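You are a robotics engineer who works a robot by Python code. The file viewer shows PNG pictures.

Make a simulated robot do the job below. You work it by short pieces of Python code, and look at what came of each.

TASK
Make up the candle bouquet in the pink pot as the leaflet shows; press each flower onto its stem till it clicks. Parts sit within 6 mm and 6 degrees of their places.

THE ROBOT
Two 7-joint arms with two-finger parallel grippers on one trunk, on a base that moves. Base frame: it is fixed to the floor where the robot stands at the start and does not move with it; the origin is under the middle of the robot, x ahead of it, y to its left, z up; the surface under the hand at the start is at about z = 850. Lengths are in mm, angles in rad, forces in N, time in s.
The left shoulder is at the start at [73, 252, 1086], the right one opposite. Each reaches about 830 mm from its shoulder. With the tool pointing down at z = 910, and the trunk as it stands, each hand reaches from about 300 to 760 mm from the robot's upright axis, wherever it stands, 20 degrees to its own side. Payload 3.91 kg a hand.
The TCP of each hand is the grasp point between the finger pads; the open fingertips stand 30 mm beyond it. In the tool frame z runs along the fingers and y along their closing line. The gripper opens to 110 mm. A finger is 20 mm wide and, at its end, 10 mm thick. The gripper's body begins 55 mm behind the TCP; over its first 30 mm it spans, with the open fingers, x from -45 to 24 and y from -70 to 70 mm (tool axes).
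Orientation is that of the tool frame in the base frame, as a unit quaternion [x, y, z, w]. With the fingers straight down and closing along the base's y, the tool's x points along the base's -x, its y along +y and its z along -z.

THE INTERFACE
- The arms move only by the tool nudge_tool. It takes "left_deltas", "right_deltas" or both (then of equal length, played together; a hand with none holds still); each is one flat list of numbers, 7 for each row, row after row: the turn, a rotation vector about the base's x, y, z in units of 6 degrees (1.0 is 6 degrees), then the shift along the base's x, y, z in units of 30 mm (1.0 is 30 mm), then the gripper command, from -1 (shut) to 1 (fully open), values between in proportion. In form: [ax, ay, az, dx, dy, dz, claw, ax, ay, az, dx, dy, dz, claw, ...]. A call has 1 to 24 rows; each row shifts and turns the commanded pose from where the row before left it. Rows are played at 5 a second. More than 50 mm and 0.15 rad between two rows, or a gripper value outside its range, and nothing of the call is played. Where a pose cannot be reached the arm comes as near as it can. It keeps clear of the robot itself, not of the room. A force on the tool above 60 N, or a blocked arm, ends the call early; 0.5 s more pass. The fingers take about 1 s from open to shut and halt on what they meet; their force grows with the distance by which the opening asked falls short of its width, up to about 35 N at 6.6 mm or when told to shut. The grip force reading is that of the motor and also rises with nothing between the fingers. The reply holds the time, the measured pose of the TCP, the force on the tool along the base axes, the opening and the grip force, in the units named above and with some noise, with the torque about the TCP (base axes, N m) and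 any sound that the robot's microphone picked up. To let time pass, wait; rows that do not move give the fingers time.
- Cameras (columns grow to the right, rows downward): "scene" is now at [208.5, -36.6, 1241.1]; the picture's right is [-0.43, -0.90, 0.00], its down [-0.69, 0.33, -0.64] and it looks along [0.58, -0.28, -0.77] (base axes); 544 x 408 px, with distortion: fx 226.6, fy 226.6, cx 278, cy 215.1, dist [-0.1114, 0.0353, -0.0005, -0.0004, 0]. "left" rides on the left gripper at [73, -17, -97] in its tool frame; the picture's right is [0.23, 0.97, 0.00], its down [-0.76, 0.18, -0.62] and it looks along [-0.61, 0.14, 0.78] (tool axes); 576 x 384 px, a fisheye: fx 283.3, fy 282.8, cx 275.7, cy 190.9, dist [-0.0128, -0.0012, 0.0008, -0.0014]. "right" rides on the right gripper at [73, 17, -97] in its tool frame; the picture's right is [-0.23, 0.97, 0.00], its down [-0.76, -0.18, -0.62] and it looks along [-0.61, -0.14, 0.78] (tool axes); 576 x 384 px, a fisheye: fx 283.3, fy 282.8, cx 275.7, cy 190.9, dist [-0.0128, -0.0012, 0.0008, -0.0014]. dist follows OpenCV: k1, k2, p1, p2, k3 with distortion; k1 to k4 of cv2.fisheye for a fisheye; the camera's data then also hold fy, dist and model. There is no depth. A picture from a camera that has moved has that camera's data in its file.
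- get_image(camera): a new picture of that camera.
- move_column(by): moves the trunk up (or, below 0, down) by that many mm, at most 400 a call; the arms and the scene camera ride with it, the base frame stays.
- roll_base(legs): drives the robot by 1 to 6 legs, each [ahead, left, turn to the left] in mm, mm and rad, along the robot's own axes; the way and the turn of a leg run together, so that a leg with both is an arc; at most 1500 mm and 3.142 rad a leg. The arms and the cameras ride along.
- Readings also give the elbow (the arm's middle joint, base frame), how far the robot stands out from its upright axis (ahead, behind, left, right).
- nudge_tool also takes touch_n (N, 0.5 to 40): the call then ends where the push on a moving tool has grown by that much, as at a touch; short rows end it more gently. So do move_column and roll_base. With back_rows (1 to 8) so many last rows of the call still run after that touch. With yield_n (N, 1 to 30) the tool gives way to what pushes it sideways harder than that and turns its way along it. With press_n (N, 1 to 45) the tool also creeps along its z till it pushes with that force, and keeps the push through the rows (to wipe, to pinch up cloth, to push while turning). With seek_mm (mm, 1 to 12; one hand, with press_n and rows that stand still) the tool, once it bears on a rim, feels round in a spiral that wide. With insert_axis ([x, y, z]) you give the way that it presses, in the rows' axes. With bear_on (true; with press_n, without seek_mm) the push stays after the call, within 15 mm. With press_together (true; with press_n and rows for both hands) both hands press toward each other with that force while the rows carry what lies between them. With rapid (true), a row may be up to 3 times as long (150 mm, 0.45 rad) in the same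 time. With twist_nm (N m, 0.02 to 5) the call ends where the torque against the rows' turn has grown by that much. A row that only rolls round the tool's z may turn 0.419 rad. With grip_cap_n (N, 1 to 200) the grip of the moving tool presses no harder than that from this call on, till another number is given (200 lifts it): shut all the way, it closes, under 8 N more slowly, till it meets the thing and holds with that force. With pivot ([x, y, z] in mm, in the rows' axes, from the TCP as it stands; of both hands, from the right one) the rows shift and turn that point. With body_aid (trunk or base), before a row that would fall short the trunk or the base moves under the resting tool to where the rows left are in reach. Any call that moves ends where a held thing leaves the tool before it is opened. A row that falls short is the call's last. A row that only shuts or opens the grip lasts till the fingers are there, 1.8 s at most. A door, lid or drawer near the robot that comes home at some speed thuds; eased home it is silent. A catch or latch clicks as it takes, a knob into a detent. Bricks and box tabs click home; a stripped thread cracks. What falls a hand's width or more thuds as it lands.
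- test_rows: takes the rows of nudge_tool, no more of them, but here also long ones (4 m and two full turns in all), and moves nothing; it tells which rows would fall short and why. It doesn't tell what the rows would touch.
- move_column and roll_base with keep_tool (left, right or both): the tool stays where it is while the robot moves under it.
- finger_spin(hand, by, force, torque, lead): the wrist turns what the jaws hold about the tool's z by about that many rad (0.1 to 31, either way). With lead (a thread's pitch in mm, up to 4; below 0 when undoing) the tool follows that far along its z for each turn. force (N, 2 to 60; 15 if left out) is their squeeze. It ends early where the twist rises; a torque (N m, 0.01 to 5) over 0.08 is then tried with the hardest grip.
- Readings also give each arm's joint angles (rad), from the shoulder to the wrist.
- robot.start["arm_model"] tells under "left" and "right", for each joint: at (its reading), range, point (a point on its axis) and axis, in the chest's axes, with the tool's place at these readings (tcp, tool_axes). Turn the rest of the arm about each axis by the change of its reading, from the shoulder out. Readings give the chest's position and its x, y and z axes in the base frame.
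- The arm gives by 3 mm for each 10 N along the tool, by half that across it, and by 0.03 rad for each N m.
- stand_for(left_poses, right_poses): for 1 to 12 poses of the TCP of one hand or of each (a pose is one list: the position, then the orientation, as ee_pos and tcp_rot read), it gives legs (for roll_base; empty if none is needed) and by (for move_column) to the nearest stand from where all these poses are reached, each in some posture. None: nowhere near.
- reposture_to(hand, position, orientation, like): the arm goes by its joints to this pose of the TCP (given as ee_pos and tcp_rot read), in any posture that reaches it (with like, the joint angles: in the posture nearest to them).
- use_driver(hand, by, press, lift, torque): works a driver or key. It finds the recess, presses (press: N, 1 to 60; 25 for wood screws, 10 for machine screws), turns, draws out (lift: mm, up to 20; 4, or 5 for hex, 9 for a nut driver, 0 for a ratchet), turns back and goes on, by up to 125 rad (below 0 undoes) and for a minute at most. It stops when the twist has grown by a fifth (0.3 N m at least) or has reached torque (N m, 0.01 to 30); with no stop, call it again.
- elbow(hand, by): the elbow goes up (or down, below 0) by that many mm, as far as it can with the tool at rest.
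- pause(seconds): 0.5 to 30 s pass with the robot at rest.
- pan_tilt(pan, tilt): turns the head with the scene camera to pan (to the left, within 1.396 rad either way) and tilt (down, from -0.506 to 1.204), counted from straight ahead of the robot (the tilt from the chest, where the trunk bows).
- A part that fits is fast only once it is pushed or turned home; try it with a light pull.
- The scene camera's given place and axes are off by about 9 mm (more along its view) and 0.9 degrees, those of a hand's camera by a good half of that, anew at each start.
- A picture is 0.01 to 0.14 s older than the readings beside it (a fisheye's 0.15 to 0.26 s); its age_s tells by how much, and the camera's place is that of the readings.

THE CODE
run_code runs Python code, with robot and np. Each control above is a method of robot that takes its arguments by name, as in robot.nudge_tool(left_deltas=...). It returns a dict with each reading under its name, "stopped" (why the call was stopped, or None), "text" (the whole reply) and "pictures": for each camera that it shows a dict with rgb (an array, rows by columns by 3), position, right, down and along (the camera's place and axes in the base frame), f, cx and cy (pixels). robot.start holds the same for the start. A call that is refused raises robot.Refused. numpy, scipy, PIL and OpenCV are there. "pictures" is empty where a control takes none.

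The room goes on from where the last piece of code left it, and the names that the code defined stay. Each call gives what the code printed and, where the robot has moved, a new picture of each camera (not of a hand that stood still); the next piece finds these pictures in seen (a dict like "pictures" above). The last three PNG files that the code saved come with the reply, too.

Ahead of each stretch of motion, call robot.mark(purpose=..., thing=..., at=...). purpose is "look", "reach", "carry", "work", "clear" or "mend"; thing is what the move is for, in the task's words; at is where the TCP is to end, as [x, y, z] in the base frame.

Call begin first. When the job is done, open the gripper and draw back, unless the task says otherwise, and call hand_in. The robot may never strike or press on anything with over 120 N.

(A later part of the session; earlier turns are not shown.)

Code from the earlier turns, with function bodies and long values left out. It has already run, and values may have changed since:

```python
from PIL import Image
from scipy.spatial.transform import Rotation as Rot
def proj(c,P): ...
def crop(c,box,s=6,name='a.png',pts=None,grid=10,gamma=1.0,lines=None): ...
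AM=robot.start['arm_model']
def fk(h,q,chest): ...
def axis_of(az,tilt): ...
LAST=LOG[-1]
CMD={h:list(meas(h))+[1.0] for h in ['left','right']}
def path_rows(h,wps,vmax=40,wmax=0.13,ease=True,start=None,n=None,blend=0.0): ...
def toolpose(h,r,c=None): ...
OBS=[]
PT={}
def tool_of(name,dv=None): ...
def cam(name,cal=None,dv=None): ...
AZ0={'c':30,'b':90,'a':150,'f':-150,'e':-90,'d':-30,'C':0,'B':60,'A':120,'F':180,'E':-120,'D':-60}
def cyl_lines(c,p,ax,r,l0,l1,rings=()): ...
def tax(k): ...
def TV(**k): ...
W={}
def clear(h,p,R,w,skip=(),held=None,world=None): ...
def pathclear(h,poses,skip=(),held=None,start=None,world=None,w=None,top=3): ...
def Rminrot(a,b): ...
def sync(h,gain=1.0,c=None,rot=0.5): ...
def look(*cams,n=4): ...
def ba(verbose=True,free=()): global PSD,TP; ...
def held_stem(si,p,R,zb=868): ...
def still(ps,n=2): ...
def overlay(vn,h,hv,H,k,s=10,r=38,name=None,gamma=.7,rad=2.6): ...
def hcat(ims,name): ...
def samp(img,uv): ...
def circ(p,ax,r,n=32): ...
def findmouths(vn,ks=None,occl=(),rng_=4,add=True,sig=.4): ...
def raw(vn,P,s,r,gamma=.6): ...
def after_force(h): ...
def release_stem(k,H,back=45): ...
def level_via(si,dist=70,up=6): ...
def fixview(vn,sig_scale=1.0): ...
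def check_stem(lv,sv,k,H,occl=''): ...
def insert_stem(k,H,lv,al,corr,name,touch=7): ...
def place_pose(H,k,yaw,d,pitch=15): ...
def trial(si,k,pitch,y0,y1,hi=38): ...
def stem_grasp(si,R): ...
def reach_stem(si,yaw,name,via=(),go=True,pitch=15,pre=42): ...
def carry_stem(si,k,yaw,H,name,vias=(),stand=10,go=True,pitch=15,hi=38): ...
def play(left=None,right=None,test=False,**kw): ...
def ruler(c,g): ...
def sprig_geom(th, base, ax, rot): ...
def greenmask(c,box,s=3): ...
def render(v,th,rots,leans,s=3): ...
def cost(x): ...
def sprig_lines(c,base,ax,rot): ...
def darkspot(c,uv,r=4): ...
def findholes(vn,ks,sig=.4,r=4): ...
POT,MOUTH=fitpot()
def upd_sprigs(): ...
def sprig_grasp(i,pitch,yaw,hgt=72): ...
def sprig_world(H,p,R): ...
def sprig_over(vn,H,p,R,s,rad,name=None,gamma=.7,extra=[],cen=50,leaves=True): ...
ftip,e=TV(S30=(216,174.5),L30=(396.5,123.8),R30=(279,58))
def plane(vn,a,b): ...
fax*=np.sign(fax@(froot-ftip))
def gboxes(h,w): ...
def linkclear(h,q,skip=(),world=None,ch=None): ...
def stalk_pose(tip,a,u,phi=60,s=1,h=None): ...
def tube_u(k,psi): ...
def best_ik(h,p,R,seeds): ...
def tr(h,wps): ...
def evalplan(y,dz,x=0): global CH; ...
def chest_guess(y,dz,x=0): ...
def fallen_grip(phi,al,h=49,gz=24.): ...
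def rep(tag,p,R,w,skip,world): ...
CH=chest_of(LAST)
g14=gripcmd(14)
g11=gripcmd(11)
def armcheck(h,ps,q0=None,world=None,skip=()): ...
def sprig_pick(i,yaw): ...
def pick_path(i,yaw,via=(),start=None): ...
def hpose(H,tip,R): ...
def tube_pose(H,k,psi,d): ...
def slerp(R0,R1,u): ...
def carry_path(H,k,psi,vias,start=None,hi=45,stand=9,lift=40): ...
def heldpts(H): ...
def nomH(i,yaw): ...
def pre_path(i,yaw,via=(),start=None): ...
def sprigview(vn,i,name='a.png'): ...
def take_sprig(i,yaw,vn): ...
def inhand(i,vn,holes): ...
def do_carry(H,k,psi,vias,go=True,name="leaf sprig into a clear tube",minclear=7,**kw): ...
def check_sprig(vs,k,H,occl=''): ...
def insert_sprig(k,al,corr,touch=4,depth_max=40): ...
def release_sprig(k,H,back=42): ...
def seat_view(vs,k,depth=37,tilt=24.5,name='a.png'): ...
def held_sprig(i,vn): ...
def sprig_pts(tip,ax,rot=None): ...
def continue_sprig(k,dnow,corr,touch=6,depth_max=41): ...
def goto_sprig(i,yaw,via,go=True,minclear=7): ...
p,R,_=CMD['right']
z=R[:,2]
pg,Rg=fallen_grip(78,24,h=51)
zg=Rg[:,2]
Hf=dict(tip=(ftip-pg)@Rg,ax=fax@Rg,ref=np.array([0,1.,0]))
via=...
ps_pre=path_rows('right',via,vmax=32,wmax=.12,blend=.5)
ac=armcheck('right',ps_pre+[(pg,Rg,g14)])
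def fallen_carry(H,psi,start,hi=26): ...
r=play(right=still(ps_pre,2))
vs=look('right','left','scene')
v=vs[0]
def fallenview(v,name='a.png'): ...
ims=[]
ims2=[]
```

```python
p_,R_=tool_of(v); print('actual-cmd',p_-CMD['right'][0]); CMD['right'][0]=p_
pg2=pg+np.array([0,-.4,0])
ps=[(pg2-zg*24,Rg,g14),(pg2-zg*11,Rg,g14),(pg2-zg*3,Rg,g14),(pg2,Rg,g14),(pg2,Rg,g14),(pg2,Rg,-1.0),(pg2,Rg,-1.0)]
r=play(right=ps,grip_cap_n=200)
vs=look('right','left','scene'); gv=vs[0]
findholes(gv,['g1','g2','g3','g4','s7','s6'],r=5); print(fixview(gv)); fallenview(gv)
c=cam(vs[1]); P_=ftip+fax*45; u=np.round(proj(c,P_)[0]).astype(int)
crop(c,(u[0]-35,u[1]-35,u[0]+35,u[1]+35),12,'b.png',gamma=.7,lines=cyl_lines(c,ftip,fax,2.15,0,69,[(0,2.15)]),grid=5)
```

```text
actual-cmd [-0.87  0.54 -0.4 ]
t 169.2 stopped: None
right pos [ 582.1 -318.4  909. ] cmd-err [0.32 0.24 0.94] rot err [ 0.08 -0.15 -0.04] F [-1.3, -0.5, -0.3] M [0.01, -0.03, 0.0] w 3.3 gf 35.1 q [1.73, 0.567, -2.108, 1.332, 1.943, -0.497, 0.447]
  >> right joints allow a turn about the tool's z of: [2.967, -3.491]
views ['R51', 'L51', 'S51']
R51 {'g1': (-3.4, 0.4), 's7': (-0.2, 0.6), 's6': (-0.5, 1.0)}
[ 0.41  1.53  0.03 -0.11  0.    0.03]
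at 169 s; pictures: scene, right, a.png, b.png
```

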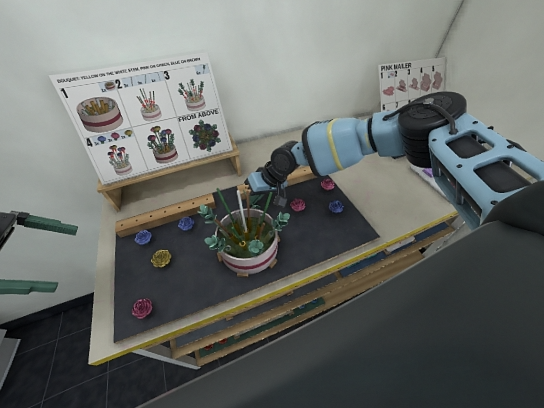

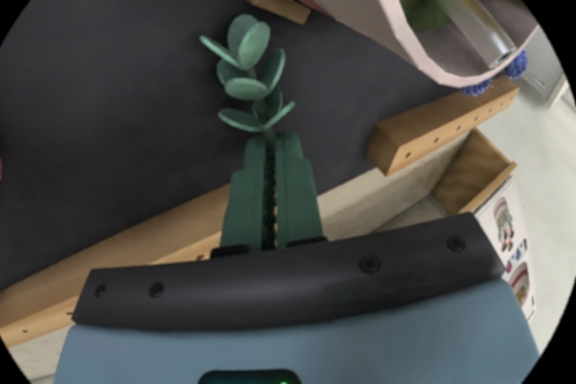

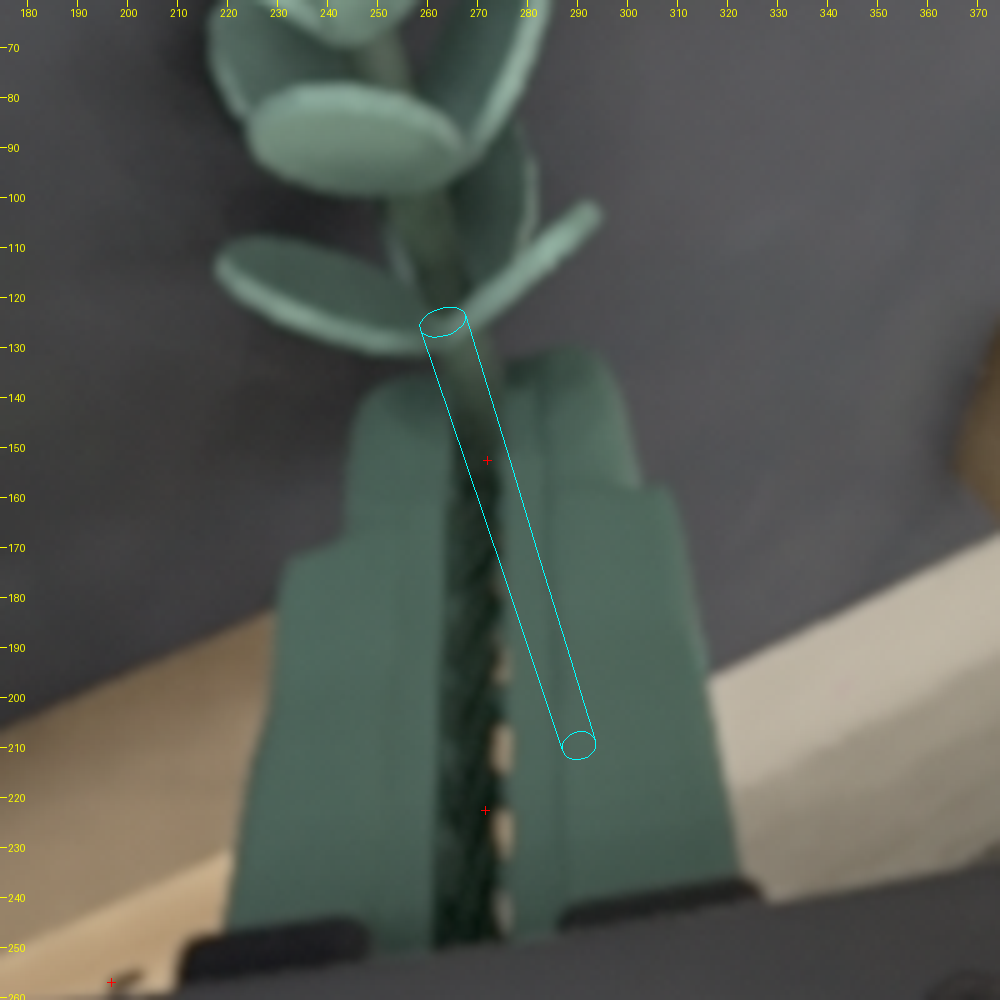

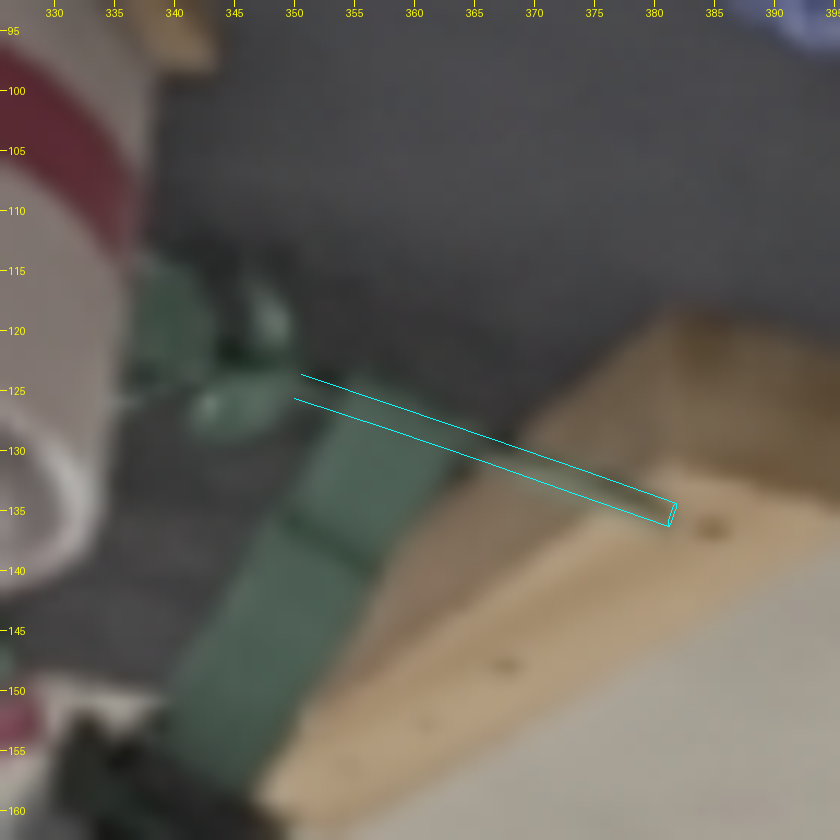

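```python
OBS[:]=[o for o in OBS if not(o[0]==gv and o[1]=='g1')]
print(fixview(gv)); p_,R_=tool_of(gv); print(p_-pg2)
Hf=dict(tip=(ftip-p_)@R_,ax=fax@R_,ref=np.array([0,1.,0])); print(Hf)
Hf['tip'][1]=0; Hf['ax'][1]=0; Hf['ax']/=np.linalg.norm(Hf['ax']); CMD['right'][0]=p_
W1=W.pop('sprig1')
psi=-82
ps=fallen_carry(Hf,psi,CMD['right']); pe,Re=tube_pose(Hf,'C',psi,-37)
pc=pathclear('right',ps,skip=['tubeC'],held=heldpts(Hf),w=4,top=8); ac=armcheck('right',ps+[(pe,Re,-1),(pe-Re[:,2]*45,Re,-1)]); t=tr('right',ps+[(pe,Re,-1),(pe-Re[:,2]*45,Re,-1)]); print(len(ps),pc,ac,t)
if 'every row' in t and len(ps)<=22:
    robot.mark(purpose="carry",thing="the picked-up leaf sprig into a clear tube",at=[float(x) for x in pe])
    r=play(right=still(ps,2)); print(r['right_elbow'],linkclear('right',r['right_joint angles'])[:3])
    vs=look('right','left','scene'); al,lat=check_sprig(vs,'C',Hf)
```

```text
[-0.58  0.27 -0.13 -0.    0.    0.03]
[0.5  0.06 0.79]
{'tip': array([-49.07,   0.01,  35.38]), 'ax': array([ 0.98, -0.  , -0.21]), 'ref': array([0., 1., 0.])}
22 [(4.7, 'racks', 'held', 0), (10.3, 'pot', 'held', 0), (13.4, 'mat', 'tip-', 0), (16.7, 'stemd', 'held', 9), (18.0, 'stemd', 'fin-', 21), (19.0, 'mat', 'tip+', 0), (21.9, 'pot', 'cam', 0), (22.4, 'stemd', 'upper', 1)] {'margin': (0.39, 'j6', 14), 'link': (36, 'pink2', 'fore', 22), 'bad': [], 'q': array([ 1.02,  0.44, -0.71,  0.82,  2.21, -1.58,  1.82])} every row is in reach
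t 174.1 stopped: None
right pos [ 540.1 -273.8 1004.8] cmd-err [0.54 0.02 1.33] rot err [0.06 0.16 0.  ] F [0.2, 1.0, 0.7] M [0.0, 0.0, -0.03] w 3.3 gf 35.4 q [1.175, 0.49, -1.059, 0.922, 2.496, -1.388, 1.831]
  >> right joints allow a turn about the tool's z of: [1.222, -4.887]
[281.2, -535.7, 1091.2] [(82.5467122722882, 'pink2', 'fore'), (85.30859676334575, 'sprig6', 'fore'), (93.0228251030994, 'racks', 'fore')]
views ['R52', 'L52', 'S52']
R52 shift [0.5 3. ] {}
along 9.825464637850285 lateral [ 0.37 -0.39 -0.16] in tool [-0.09  0.36 -0.42] axis err deg [-0.03 -0.11  0.01]
at 174 s; pictures: scene, right, a.png
```

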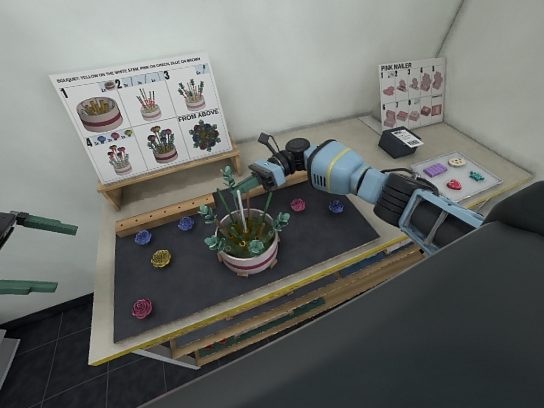

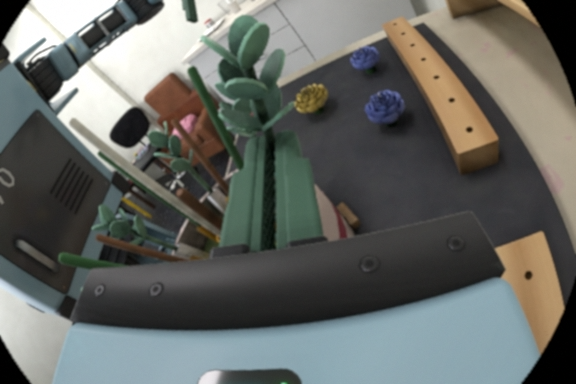

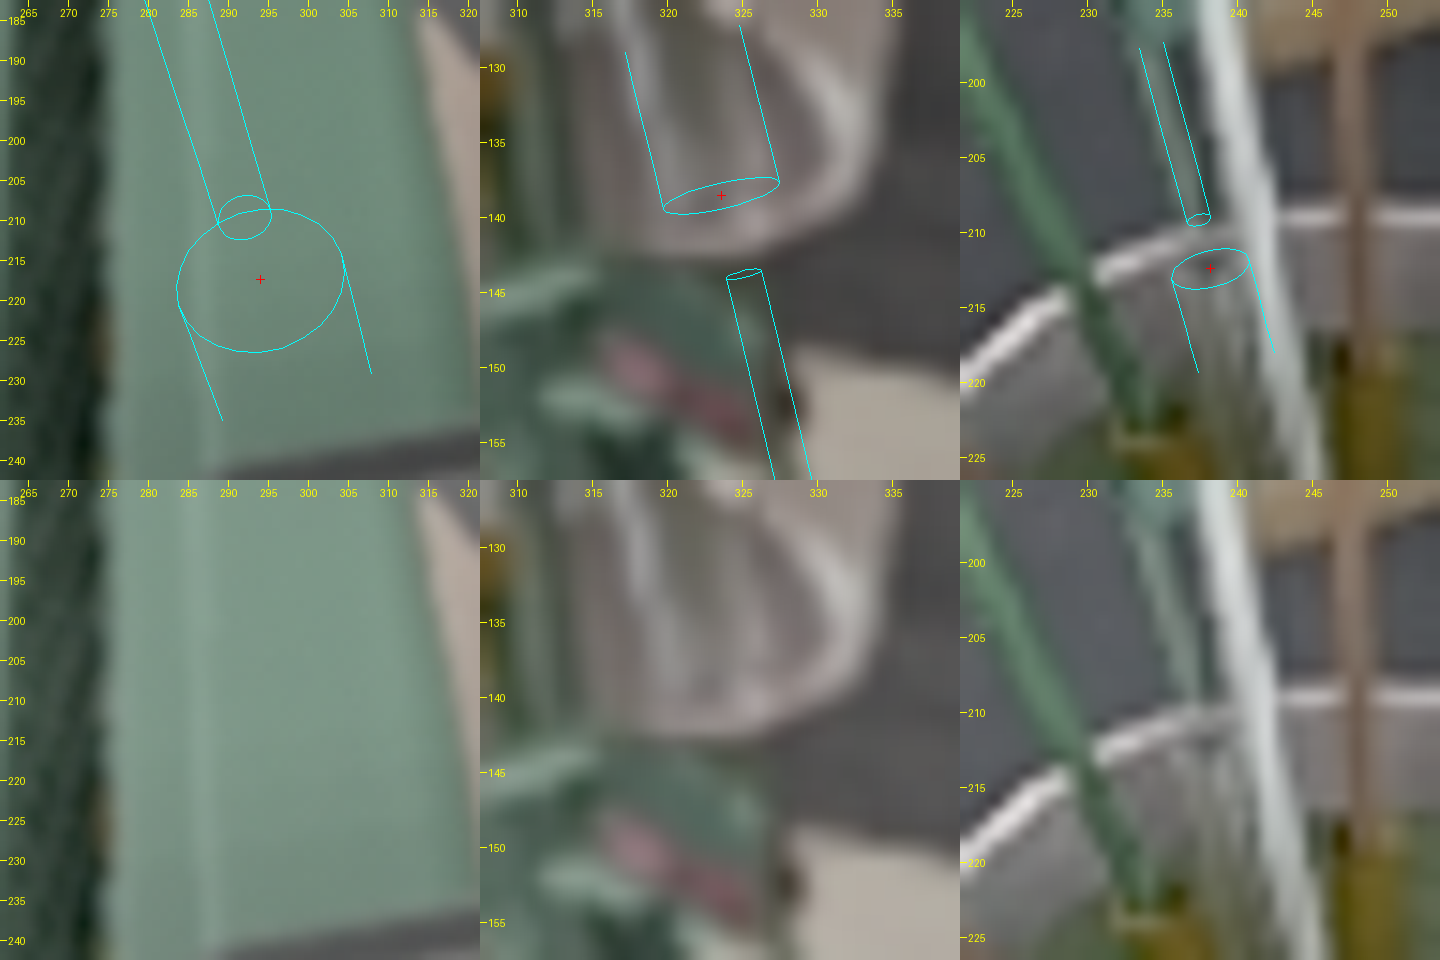

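```python
findholes(vs[0],['g1','s7','s6','s5','s4'],r=5); print(fixview(vs[0]))
p_,R_=tool_of(vs[0]); d=p_+R_@Hf['tip']-MOUTH['C']; al=d@tax('C'); lat=d-al*tax('C'); print(al,lat)
lat=lat+np.array([0,.5,0])
dep,r=insert_sprig('C',al,-lat*.8)
```

```text
R52 {'g1': (0.9, -2.4), 's7': (0.1, -1.4), 's6': (0.3, -1.1), 's5': (0.0, -0.8), 's4': (-0.1, -0.5)}
[-0.81 -1.04 -0.19  0.01  0.02 -0.06]
9.376529314422989 [-0.26 -1.41  0.08]
t 176.2 stopped: stopped in row 5 (right hand): the force on the tool changed by as much as was asked; the commanded pose now lies on the row's line, as far along as the tool got
right pos [ 529.1 -273.8  977.3] cmd-err [ 7.82 -1.44 19.68] rot err [-0.04  0.16  0.14] F [-1.2, -1.3, 0.8] M [-0.06, 0.06, 0.04] w 3.3 gf 35.0 q [1.129, 0.483, -1.052, 0.909, 2.48, -1.388, 1.787]
  >> right joints allow a turn about the tool's z of: [1.396, -4.887]
  >> stopped in row 5 (right hand): the force on the tool changed by as much as was asked; the commanded pose now lies on the row's line, as far along as the tool got
  (re-synced right )
depth 19.52574286093632
at 176 s; pictures: scene, right
```

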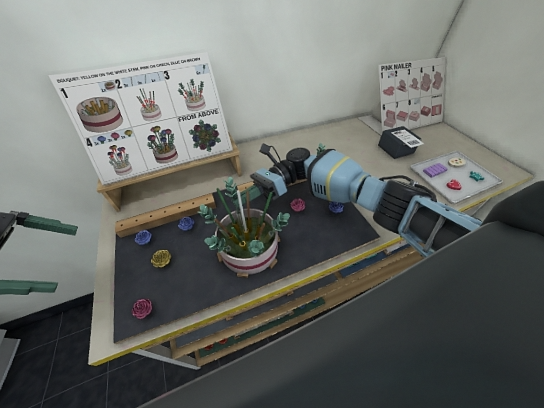

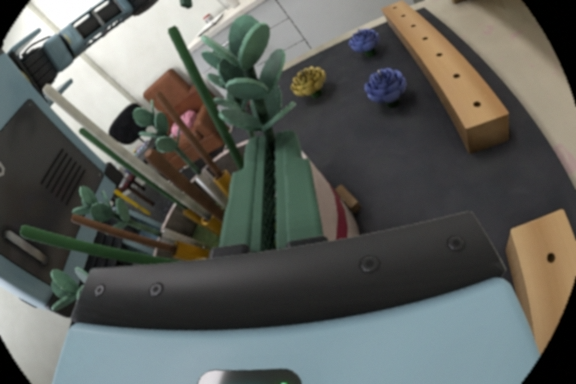

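```python
vs=look('right','left','scene')
findholes(vs[0],['g1','s7','s6','s5','s4'],r=5); print(fixview(vs[0]))
k='C';H=Hf
def holdview(vs,k,H,name='a.png'):
    p,R=tool_of(vs[0]); d=p+R@H['tip']-MOUTH[k]; ax=tax(k); print('along',d@ax,'lat',d-(d@ax)*ax)
    a=[];b=[]
    for v,s,rr in ((vs[1],12,25),(vs[2],12,25)):
        c=cam(v); u=np.round(proj(c,MOUTH[k]+ax*10)[0]).astype(int); box=(u[0]-rr,u[1]-rr,u[0]+rr,u[1]+rr)
        L=cyl_lines(c,p+R@H['tip'],R@H['ax'],2.15,0,65,[(0,2.15)])+cyl_lines(c,MOUTH[k],ax,7.1,-20,0,[(0,7.1)])
        a.append(np.array(crop(c,box,s,None,lines=L,gamma=.7,grid=5))); b.append(np.array(crop(c,box,s,None,gamma=.6,grid=5)))
    Image.fromarray(np.vstack([np.hstack(a),np.hstack(b)])).save(name)
holdview(vs,'C',Hf)
hcat([crop(cam(x),(200,0,330,160),5,None,gamma=.8,grid=10) for x in ('R51','R52',vs[0])],'b.png')
print(r['text'])
```

```text
views ['R53', 'L53', 'S53']
R53 {'g1': (-0.4, 0.4), 's7': (0.2, 0.7), 's6': (0.6, 0.6), 's5': (0.4, 0.6), 's4': (0.4, 0.6)}
[-0.1  -0.08  0.72  0.02 -0.01  0.03]
along -18.053082128477737 lat [ 0.12 -0.73 -0.06]
time: 176.2
left_ee_pos: [454.1, 116.0, 1085.1]
left_tcp_rot: [0.699, 0.588, -0.313, 0.259]
left_wrist_force: [0.8, -1.0, -0.7]
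left_moment: [-0.01, -0.01, 0.0]
left_grip_width: 110.0
left_finger_force: 0.0
left_joint angles: [1.422, 1.058, -1.211, 1.602, 2.208, -1.372, -1.285]
left_elbow: [198.5, 378.8, 1197.9]
right_ee_pos: [529.1, -273.8, 977.3]
right_tcp_rot: [0.589, 0.474, 0.317, -0.572]
right_wrist_force: [-1.2, -1.3, 0.8]
right_moment: [-0.06, 0.06, 0.04]
right_grip_width: 3.3
right_finger_force: 35.0
right_joint angles: [1.129, 0.483, -1.052, 0.909, 2.48, -1.388, 1.787]
right_elbow: [272.5, -534.3, 1075.5]
right joints allow a turn about the tool's z of: [1.396, -4.887]
trunk travel left (down, up): [-500.0, 14.0]
robot x, y, heading: [-1.8, -152.6, -0.009]
stands out: [615.0, 280.0, 600.0, 459.0]
chest position: [-3.8, -147.8, 1250.9]
chest axes: [[0.9827, -0.0029, -0.185], [0.0029, 1.0, 0.0001], [0.185, -0.0006, 0.9827]]
head pan, tilt: [-0.445, 0.878]
stopped in row 5 (right hand): the force on the tool changed by as much as was asked; the commanded pose now lies on the row's line, as far along as the tool got
at 176 s; pictures: a.png, b.png
```

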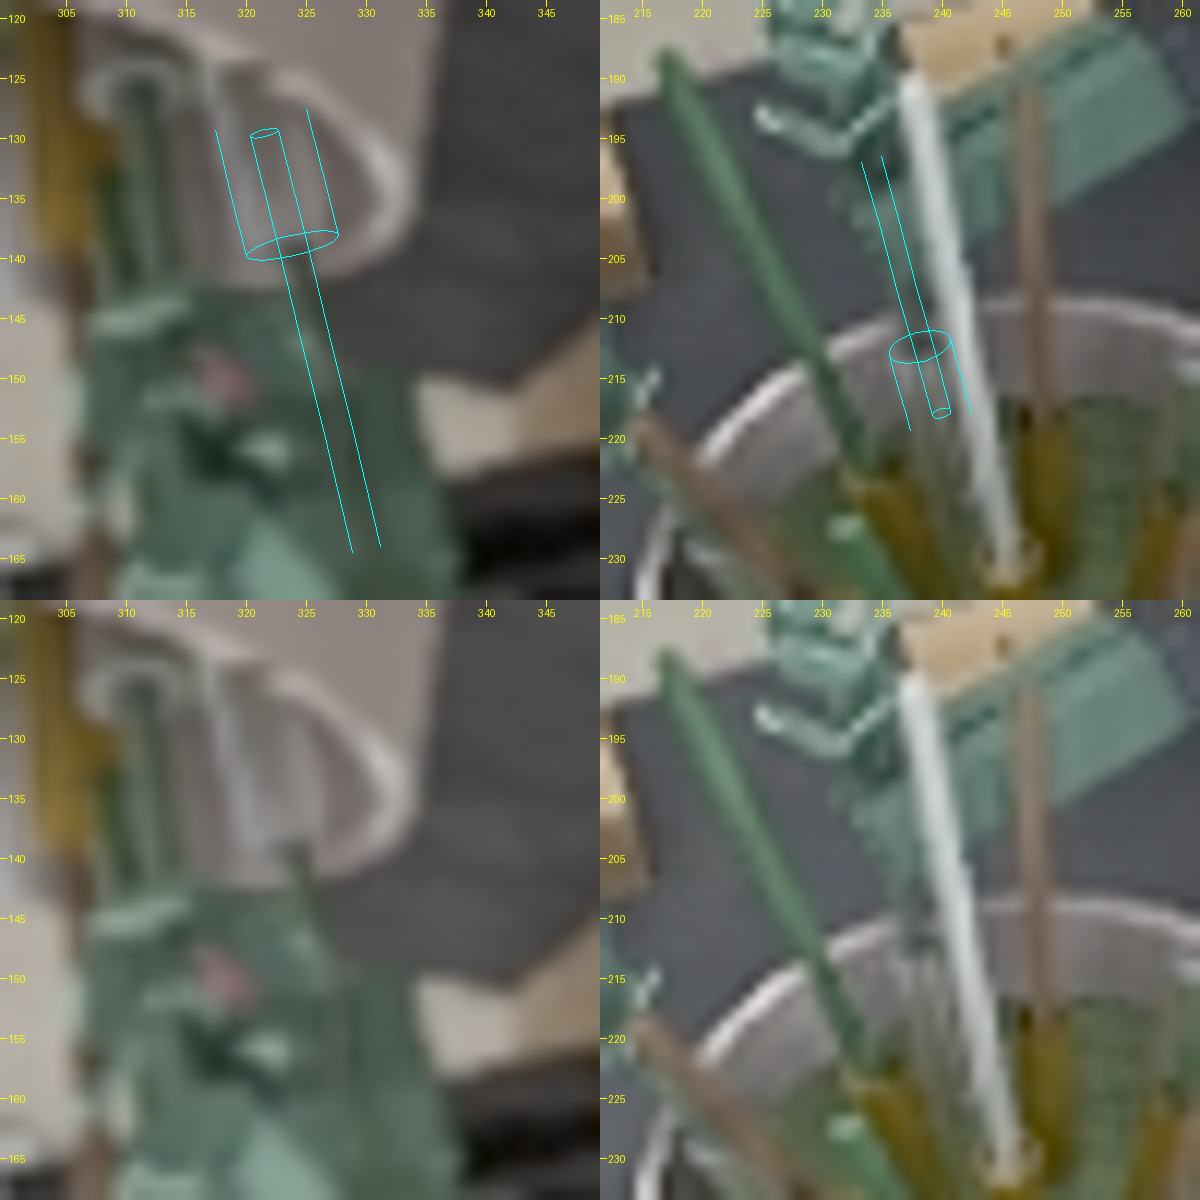

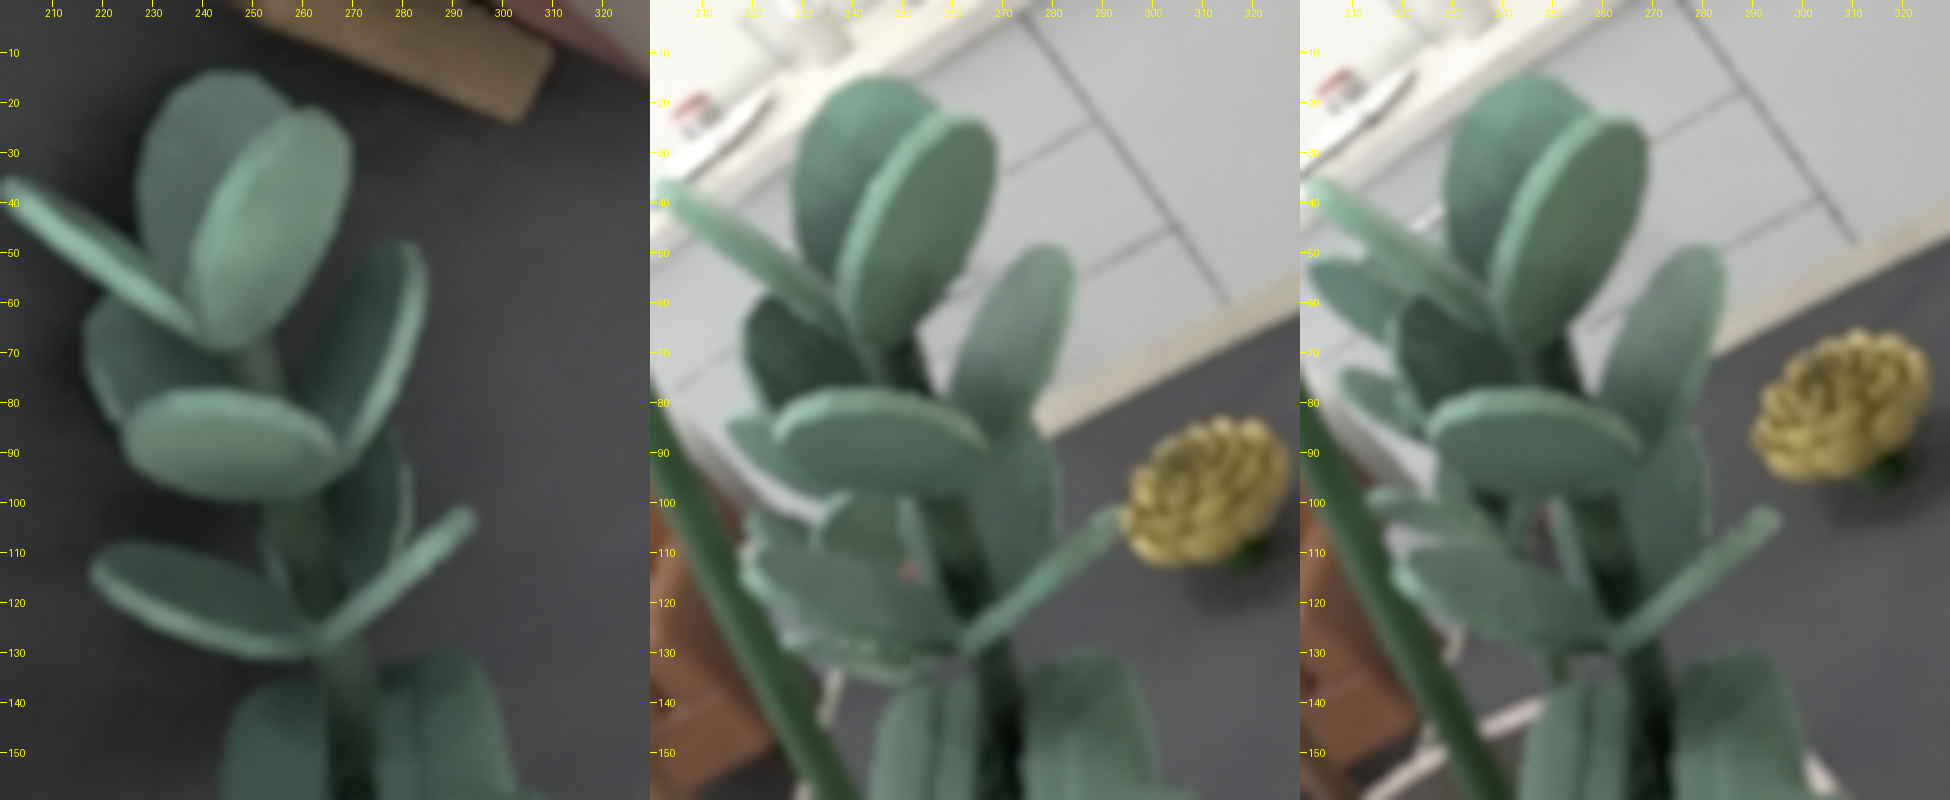

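```python
k='C'; ax=tax(k); p0,R0_,_=CMD['right']; pA=toolpose('right',LAST)[0]; corr=np.array([-.5,-.8,0]); corr-=ax*(corr@ax); dnow=18.7; D=41-dnow
ps=[(p0+corr-ax*s,R0_,-1) for s in [1,5,9,13,16,19,D]]
r=play(right=ps,touch_n=6); dep=(pA-toolpose('right',r)[0])@ax+dnow; print('depth',dep)
```

```text
t 178.4 stopped: stopped in row 7 (right hand): the force on the tool changed by as much as was asked; the commanded pose now lies on the row's line, as far along as the tool got
right pos [ 522.9 -273.7  959.8] cmd-err [1.82 0.73 2.71] rot err [ 0.51 -0.07 -0.18] F [0.4, 1.0, 1.2] M [0.05, -0.01, -0.04] w 3.3 gf 35.4 q [1.091, 0.482, -1.04, 0.908, 2.477, -1.384, 1.752]
  >> right joints allow a turn about the tool's z of: [1.396, -4.887]
  >> stopped in row 7 (right hand): the force on the tool changed by as much as was asked; the commanded pose now lies on the row's line, as far along as the tool got
  (re-synced right )
depth 36.982066458561235
at 178 s; pictures: scene, right
```

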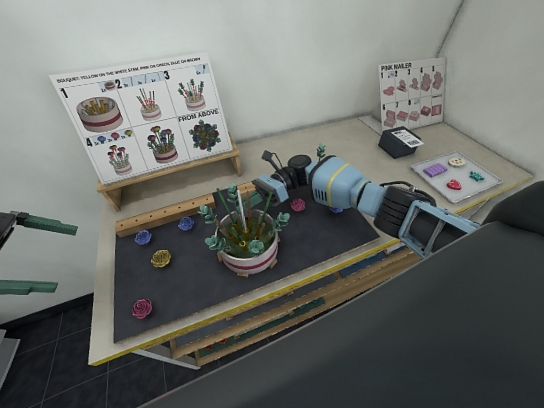

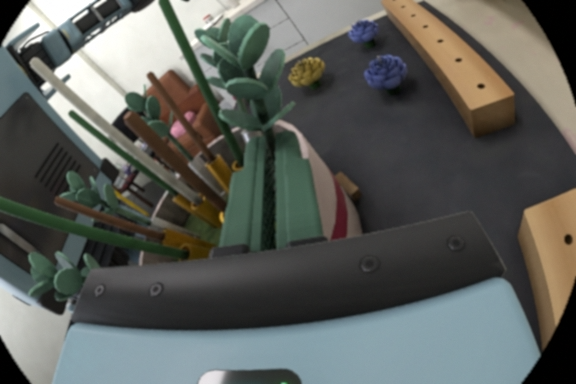

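```python
p,R,_=CMD['right']; print(pathclear('right',[(p,R,g11),(p-R[:,2]*42,R,g11)],skip=['tubeC'],top=5), armcheck('right',[(p-R[:,2]*42,R,g11)]))
vs=release_sprig('C',Hf); 
ims=[]
for v_ in vs:
    k='C'; c=cam(v_); P_=MOUTH[k]+tax(k)*40; rr=int(62*c['f']/np.linalg.norm(P_-c['position'])); u=np.round(proj(c,P_)[0]).astype(int); ax=axis_of(AZ0[k]+POT[3],24.5)
    ims.append(crop(c,(u[0]-rr,u[1]-rr,u[0]+rr,u[1]+rr),260/rr,None,gamma=.7,lines=cyl_lines(c,MOUTH[k]-ax*36,ax,2.15,36,69,[(69,2.15)])+cyl_lines(c,MOUTH[k],tax(k),7.1,-20,0,[(0,7.1)]),grid=20))
hcat(ims,'a.png')
```

```text
[(1.9, 'pot', 'tip+', 0), (9.6, 'pot', 'fin+', 0), (11.2, 'stemd', 'fin-', 0), (12.2, 'pot', 'tip-', 0), (12.3, 'pot', 'fin-', 0)] {'margin': (0.44, 'j5', 0), 'link': (48, 'sprig6', 'fore', 0), 'bad': [], 'q': array([ 1.1 ,  0.49, -0.96,  0.82,  2.42, -1.51,  1.75])}
t 180.1 stopped: None
right pos [ 529.1 -315.6  968. ] cmd-err [-0.97 -0.48  1.34] rot err [0.1  0.18 0.23] F [-0.5, -1.0, 0.6] M [-0.02, 0.01, 0.05] w 11.3 gf 0.1 q [1.119, 0.508, -1.019, 0.826, 2.475, -1.494, 1.738]
  >> right joints allow a turn about the tool's z of: [1.396, -4.887]
views ['R54', 'L54', 'S54']
at 180 s; pictures: scene, right, a.png
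```

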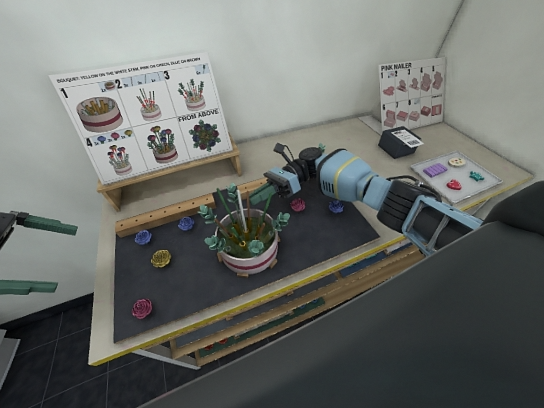

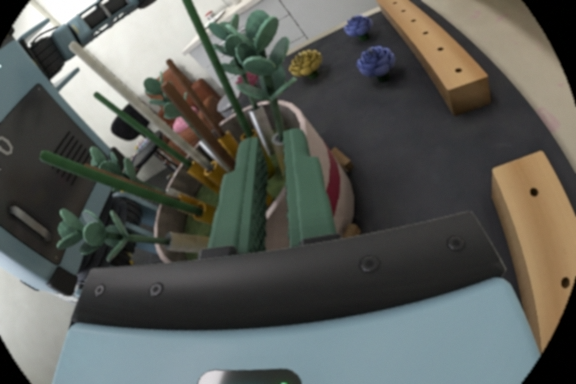

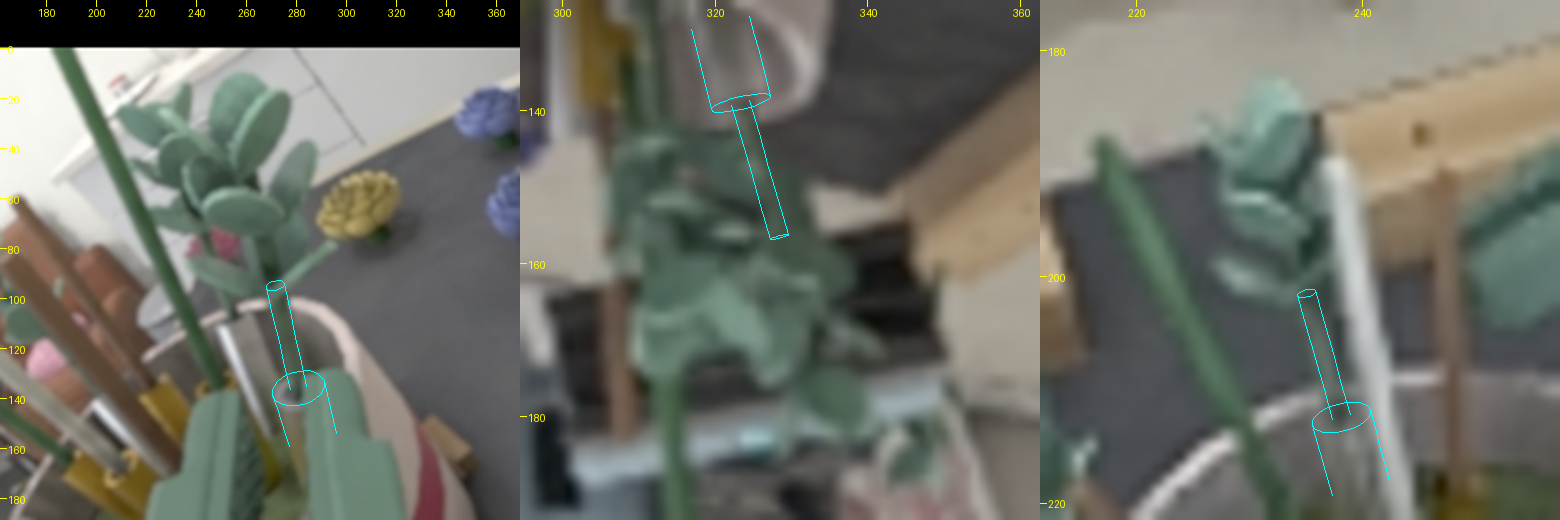

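```python
p,R,_=CMD['right']; z=R[:,2]
for yaw in (0,10,20):
    pg,Rg=sprig_pick(6,yaw); rv_=Rot.from_matrix(Rg@R.T).as_rotvec(); print(yaw,np.degrees(np.linalg.norm(rv_)),rv_@R,[(round(c[0],1),)+c[1:] for c in clear('right',pg,Rg,14)[:5]],[(round(c[0],1),)+c[1:] for c in clear('right',pg-Rg[:,2]*15,Rg,14)[:3]])
pg,Rg=sprig_pick(6,0); zg=Rg[:,2]
via=[(p-z*20+[4,0,18],R,g14),(np.array([545,-400,1030.]),slerp(R,Rg,.3),g14),(np.array([550,-510,1030.]),slerp(R,Rg,.7),g14),(np.array([570,-580,1000.]),slerp(R,Rg,.97),g14)]
ps=path_rows('right',via+[(pg-zg*62,Rg,g14),(pg-zg*32+[0,0,-3],Rg,g14)],vmax=34,wmax=.135,blend=.5); print(len(ps),pathclear('right',ps,top=7),armcheck('right',ps+[(pg,Rg,g14)]))
print(tr('right',ps[1::2]+[ps[-1],(pg,Rg,g14)]))
```

```text
0 151.985443011692 [ 0.23 -1.92 -1.82] [(np.float64(2.1), 'sprig6', 'fin-'), (np.float64(2.2), 'sprig6', 'fin+'), (np.float64(2.9), 'sprig6', 'tip+'), (np.float64(4.8), 'sprig6', 'tip-'), (np.float64(9.4), 'racks', 'tip-')] [(np.float64(2.1), 'sprig6', 'tip-'), (np.float64(2.2), 'sprig6', 'tip+'), (np.float64(7.0), 'sprig6', 'fin-')]
10 156.57154934339331 [ 0.33 -1.82 -2.01] [(np.float64(2.0), 'sprig6', 'fin-'), (np.float64(2.3), 'sprig6', 'fin+'), (np.float64(2.7), 'sprig6', 'tip+'), (np.float64(4.8), 'sprig6', 'tip-'), (np.float64(8.4), 'racks', 'tip-')] [(np.float64(2.0), 'sprig6', 'tip-'), (np.float64(2.3), 'sprig6', 'tip+'), (np.float64(5.6), 'sprig6', 'fin-')]
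20 161.29928349191783 [ 0.42 -1.72 -2.19] [(np.float64(2.0), 'sprig6', 'fin-'), (np.float64(2.6), 'sprig6', 'tip+'), (np.float64(3.0), 'sprig6', 'fin+'), (np.float64(4.8), 'sprig6', 'tip-'), (np.float64(8.1), 'racks', 'tip-')] [(np.float64(2.0), 'sprig6', 'tip-'), (np.float64(2.6), 'sprig6', 'tip+'), (np.float64(4.3), 'sprig6', 'fin-')]
23 [(3.6, 'sprig6', 'tip-', 22), (3.9, 'sprig6', 'tip+', 22), (17.8, 'sprig6', 'fin+', 22), (17.9, 'pot', 'tip+', 0), (18.1, 'sprig6', 'fin-', 22), (18.5, 'pot', 'tip-', 0), (22.5, 'sprC', 'tip+', 0)] {'margin': (0.29, 'j6', 6), 'link': (35, 'sprig6', 'fore', 1), 'bad': [], 'q': array([ 1.22,  0.95, -1.27,  1.29,  1.  , -0.67,  0.5 ])}
every row is in reach
at 180 s; pictures: scene
```

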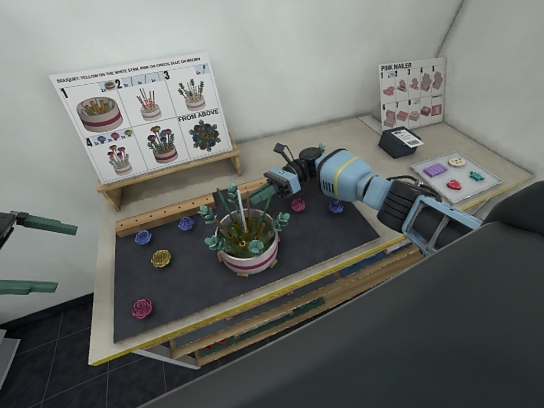

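```python
via=[(p-z*16+[2,0,26],slerp(R,Rg,.04),g14),(np.array([540,-400,1040.]),slerp(R,Rg,.3),g14),(np.array([550,-510,1035.]),slerp(R,Rg,.7),g14),(np.array([570,-580,1000.]),slerp(R,Rg,.97),g14)]
ps=path_rows('right',via+[(pg-zg*62,Rg,g14),(pg-zg*32+[0,0,-3],Rg,g14)],vmax=36,wmax=.14,blend=.5); pc=pathclear('right',ps,top=7); ac=armcheck('right',ps+[(pg,Rg,g14)]); t=tr('right',ps+[(pg,Rg,g14)]); print(len(ps),pc,ac,t)
if len(ps)<=22 and 'every row' in t and ac['link'][0]>25:
    robot.mark(purpose="reach",thing="leaf sprig, by its stalk",at=[float(x) for x in pg])
    r=play(right=still(ps,2)); print(r['right_elbow'],linkclear('right',r['right_joint angles'])[:1])
    v,=look('right'); findholes(v,['g1','g2','g3','g4','g5'],r=5); print(fixview(v)); sprigview(v,6)
```

```text
22 [(3.6, 'sprig6', 'tip-', 21), (3.9, 'sprig6', 'tip+', 21), (17.8, 'sprig6', 'fin+', 21), (18.1, 'pot', 'tip+', 0), (18.1, 'sprig6', 'fin-', 21), (18.8, 'pot', 'tip-', 0), (21.6, 'sprC', 'tip+', 0)] {'margin': (0.31, 'j6', 5), 'link': (45, 'sprig6', 'fore', 0), 'bad': [], 'q': array([ 1.23,  0.95, -1.28,  1.29,  1.  , -0.67,  0.5 ])} every row is in reach
t 185.0 stopped: None
right pos [ 600.3 -590.1  950.5] cmd-err [-1.74 -0.45  0.17] rot err [ 0.2   0.08 -0.12] F [0.4, 0.8, -0.4] M [-0.02, -0.03, -0.01] w 14.6 gf 0.0 q [1.288, 1.052, -1.358, 1.435, 0.986, -0.688, 0.595]
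  >> right joints allow a turn about the tool's z of: [4.887, -4.189]
[186.3, -671.3, 1168.1] [(133.57673941961608, 'sprig6', 'fore')]
views ['R55']
R55 {'g2': (-0.7, 0.2), 'g3': (-0.9, 0.6), 'g4': (-1.1, 0.4), 'g5': (-1.9, 0.1)}
[ 0.01  1.09 -0.08 -0.03  0.    0.02]
at 185 s; pictures: scene, right, a.png
```

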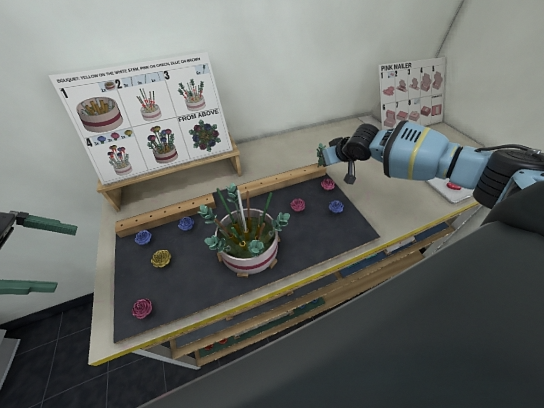

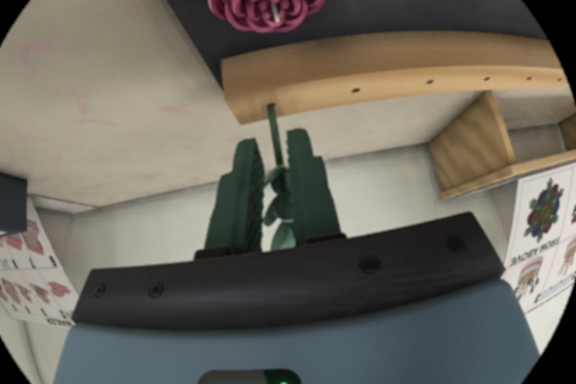

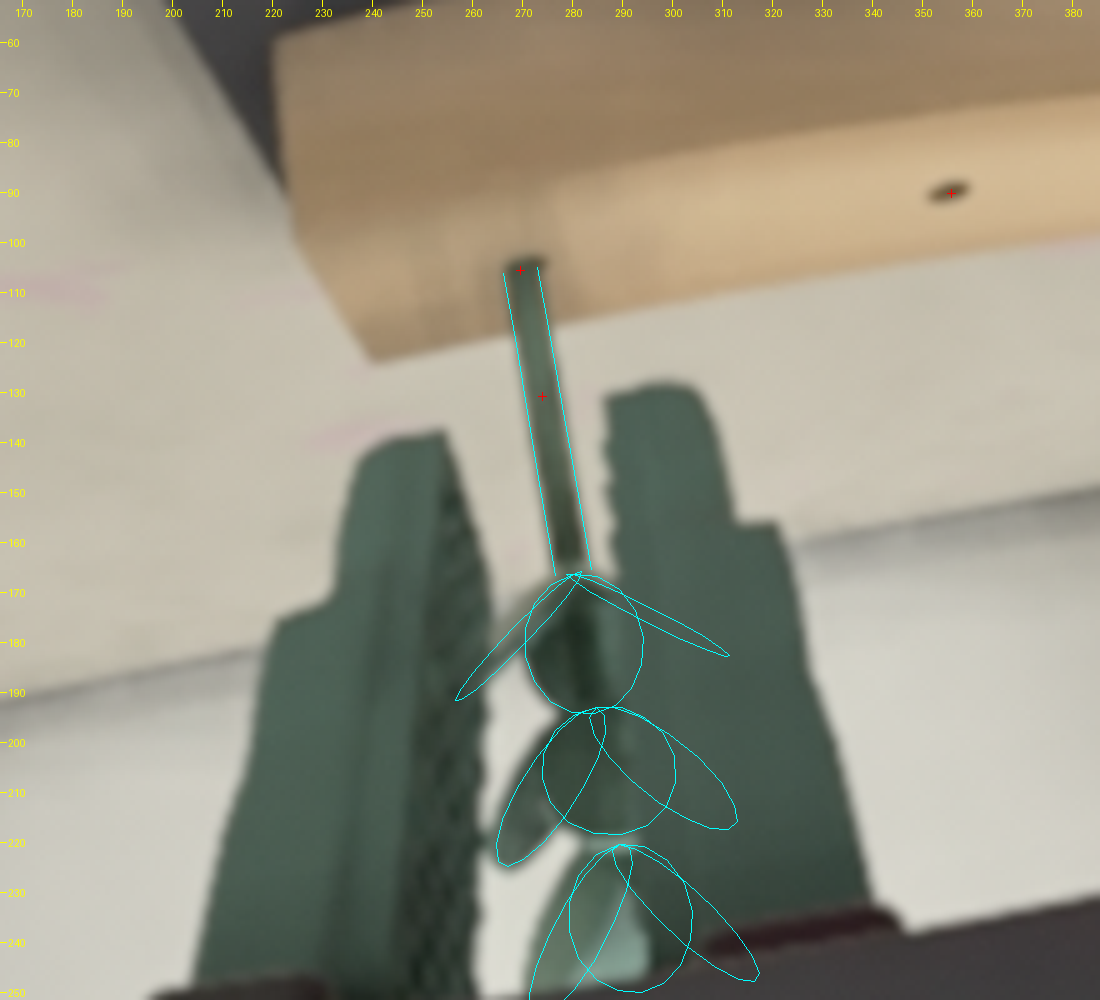

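```python
gv=take_sprig(6,0,v)
Hs=inhand(6,gv,['g2','g3','g4','g5'])
for psi in (-30,-15,0):
    print('psi',psi)
    do_carry(Hs,'D',psi,[([610,-550,970],.1),([545,-440,995],.6),([510,-365,995],.92)],hi=30,go=False)
    pe,Re=tube_pose(Hs,'D',psi,-37); print([(round(c[0],1),)+c[1:] for c in clear('right',pe,Re,12,skip=['tubeD'])[:5]],[(round(c[0],1),)+c[1:] for c in clear('right',pe-Re[:,2]*42,Re,12,skip=['tubeD'])[:3]])
```

```text
actual-cmd [-1.21  0.74  0.04]
t 186.7 stopped: None
right pos [ 624.9 -589.9  930.2] cmd-err [ 1.59 -0.44  0.77] rot err [-0.2   0.18 -0.02] F [0.5, 0.7, -0.1] M [0.04, 0.02, 0.0] w 3.2 gf 35.6 q [1.283, 0.958, -1.361, 1.281, 1.021, -0.651, 0.52]
  >> right joints allow a turn about the tool's z of: [4.887, -4.189]
views ['R56']
R56 {'g2': (0.1, 1.0), 'g3': (-0.2, 1.4), 'g4': (-0.7, 1.3), 'g5': (-1.6, 0.9)}
[ 0.19  1.02 -0.63 -0.07  0.    0.  ]
y off -0.5140840953238883 -0.002406092757391663
{'tip': array([32.32,  0.  , 59.95]), 'ax': array([-0.67,  0.  , -0.75]), 'ref': array([ 0.28,  0.92, -0.26])}
psi -30
17 [(14.6, 'pot', 'held', 16), (29.5, 'steme', 'tip+', 16), (31.1, 'tubee', 'held', 16), (31.2, 'tubed', 'held', 16), (32.4, 'stemd', 'held', 16)] {'margin': (0.69, 'j6', 14), 'link': (136, 'pink3', 'fore', 0), 'bad': [], 'q': array([ 1.04,  0.78, -0.87,  1.41,  2.1 , -1.3 , -1.13])}
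every row is in reach
NOT PLAYED
[(np.float64(2.4), 'pot', 'tip-'), (np.float64(11.1), 'pot', 'tip+'), (np.float64(16.8), 'steme', 'tip+'), (np.float64(19.3), 'tubee', 'tip+'), (np.float64(22.6), 'pot', 'fin+')] [(np.float64(33.1), 'pot', 'tip+'), (np.float64(34.2), 'pot', 'tip-'), (np.float64(39.1), 'steme', 'tip+')]
psi -15
19 [(14.6, 'pot', 'held', 18), (28.0, 'steme', 'tip+', 18), (29.8, 'stemd', 'tip-', 18), (31.1, 'tubee', 'held', 18), (31.2, 'tubed', 'held', 18)] {'margin': (0.45, 'j6', 16), 'link': (133, 'blue3', 'fore', 18), 'bad': [], 'q': array([ 1.11,  0.66, -0.87,  1.21,  2.12, -1.54, -1.39])}
every row is in reach
NOT PLAYED
[(np.float64(4.6), 'pot', 'tip-'), (np.float64(9.4), 'pot', 'tip+'), (np.float64(14.5), 'pink2', 'cam'), (np.float64(16.1), 'steme', 'tip+'), (np.float64(21.7), 'tubee', 'tip+')] [(np.float64(33.9), 'pot', 'tip+'), (np.float64(34.5), 'pot', 'tip-'), (np.float64(44.8), 'steme', 'tip+')]
psi 0
21 [(14.6, 'pot', 'held', 20), (28.1, 'stemd', 'tip-', 20), (28.1, 'steme', 'tip+', 20), (31.1, 'tubee', 'held', 20), (31.2, 'tubed', 'held', 20)] {'margin': (0.23, 'j6', 19), 'link': (136, 'pink3', 'fore', 0), 'bad': [], 'q': array([ 1.21,  0.55, -0.93,  0.99,  2.12, -1.75, -1.66])}
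every row is in reach
NOT PLAYED
[(np.float64(7.4), 'pot', 'tip+'), (np.float64(7.5), 'pot', 'tip-'), (np.float64(13.3), 'pink2', 'cam'), (np.float64(18.0), 'stemd', 'tip-'), (np.float64(18.0), 'steme', 'tip+')] [(np.float64(34.4), 'pot', 'tip+'), (np.float64(34.5), 'pot', 'tip-'), (np.float64(46.4), 'pink2', 'cam')]
at 187 s; pictures: scene, right, a.png
```

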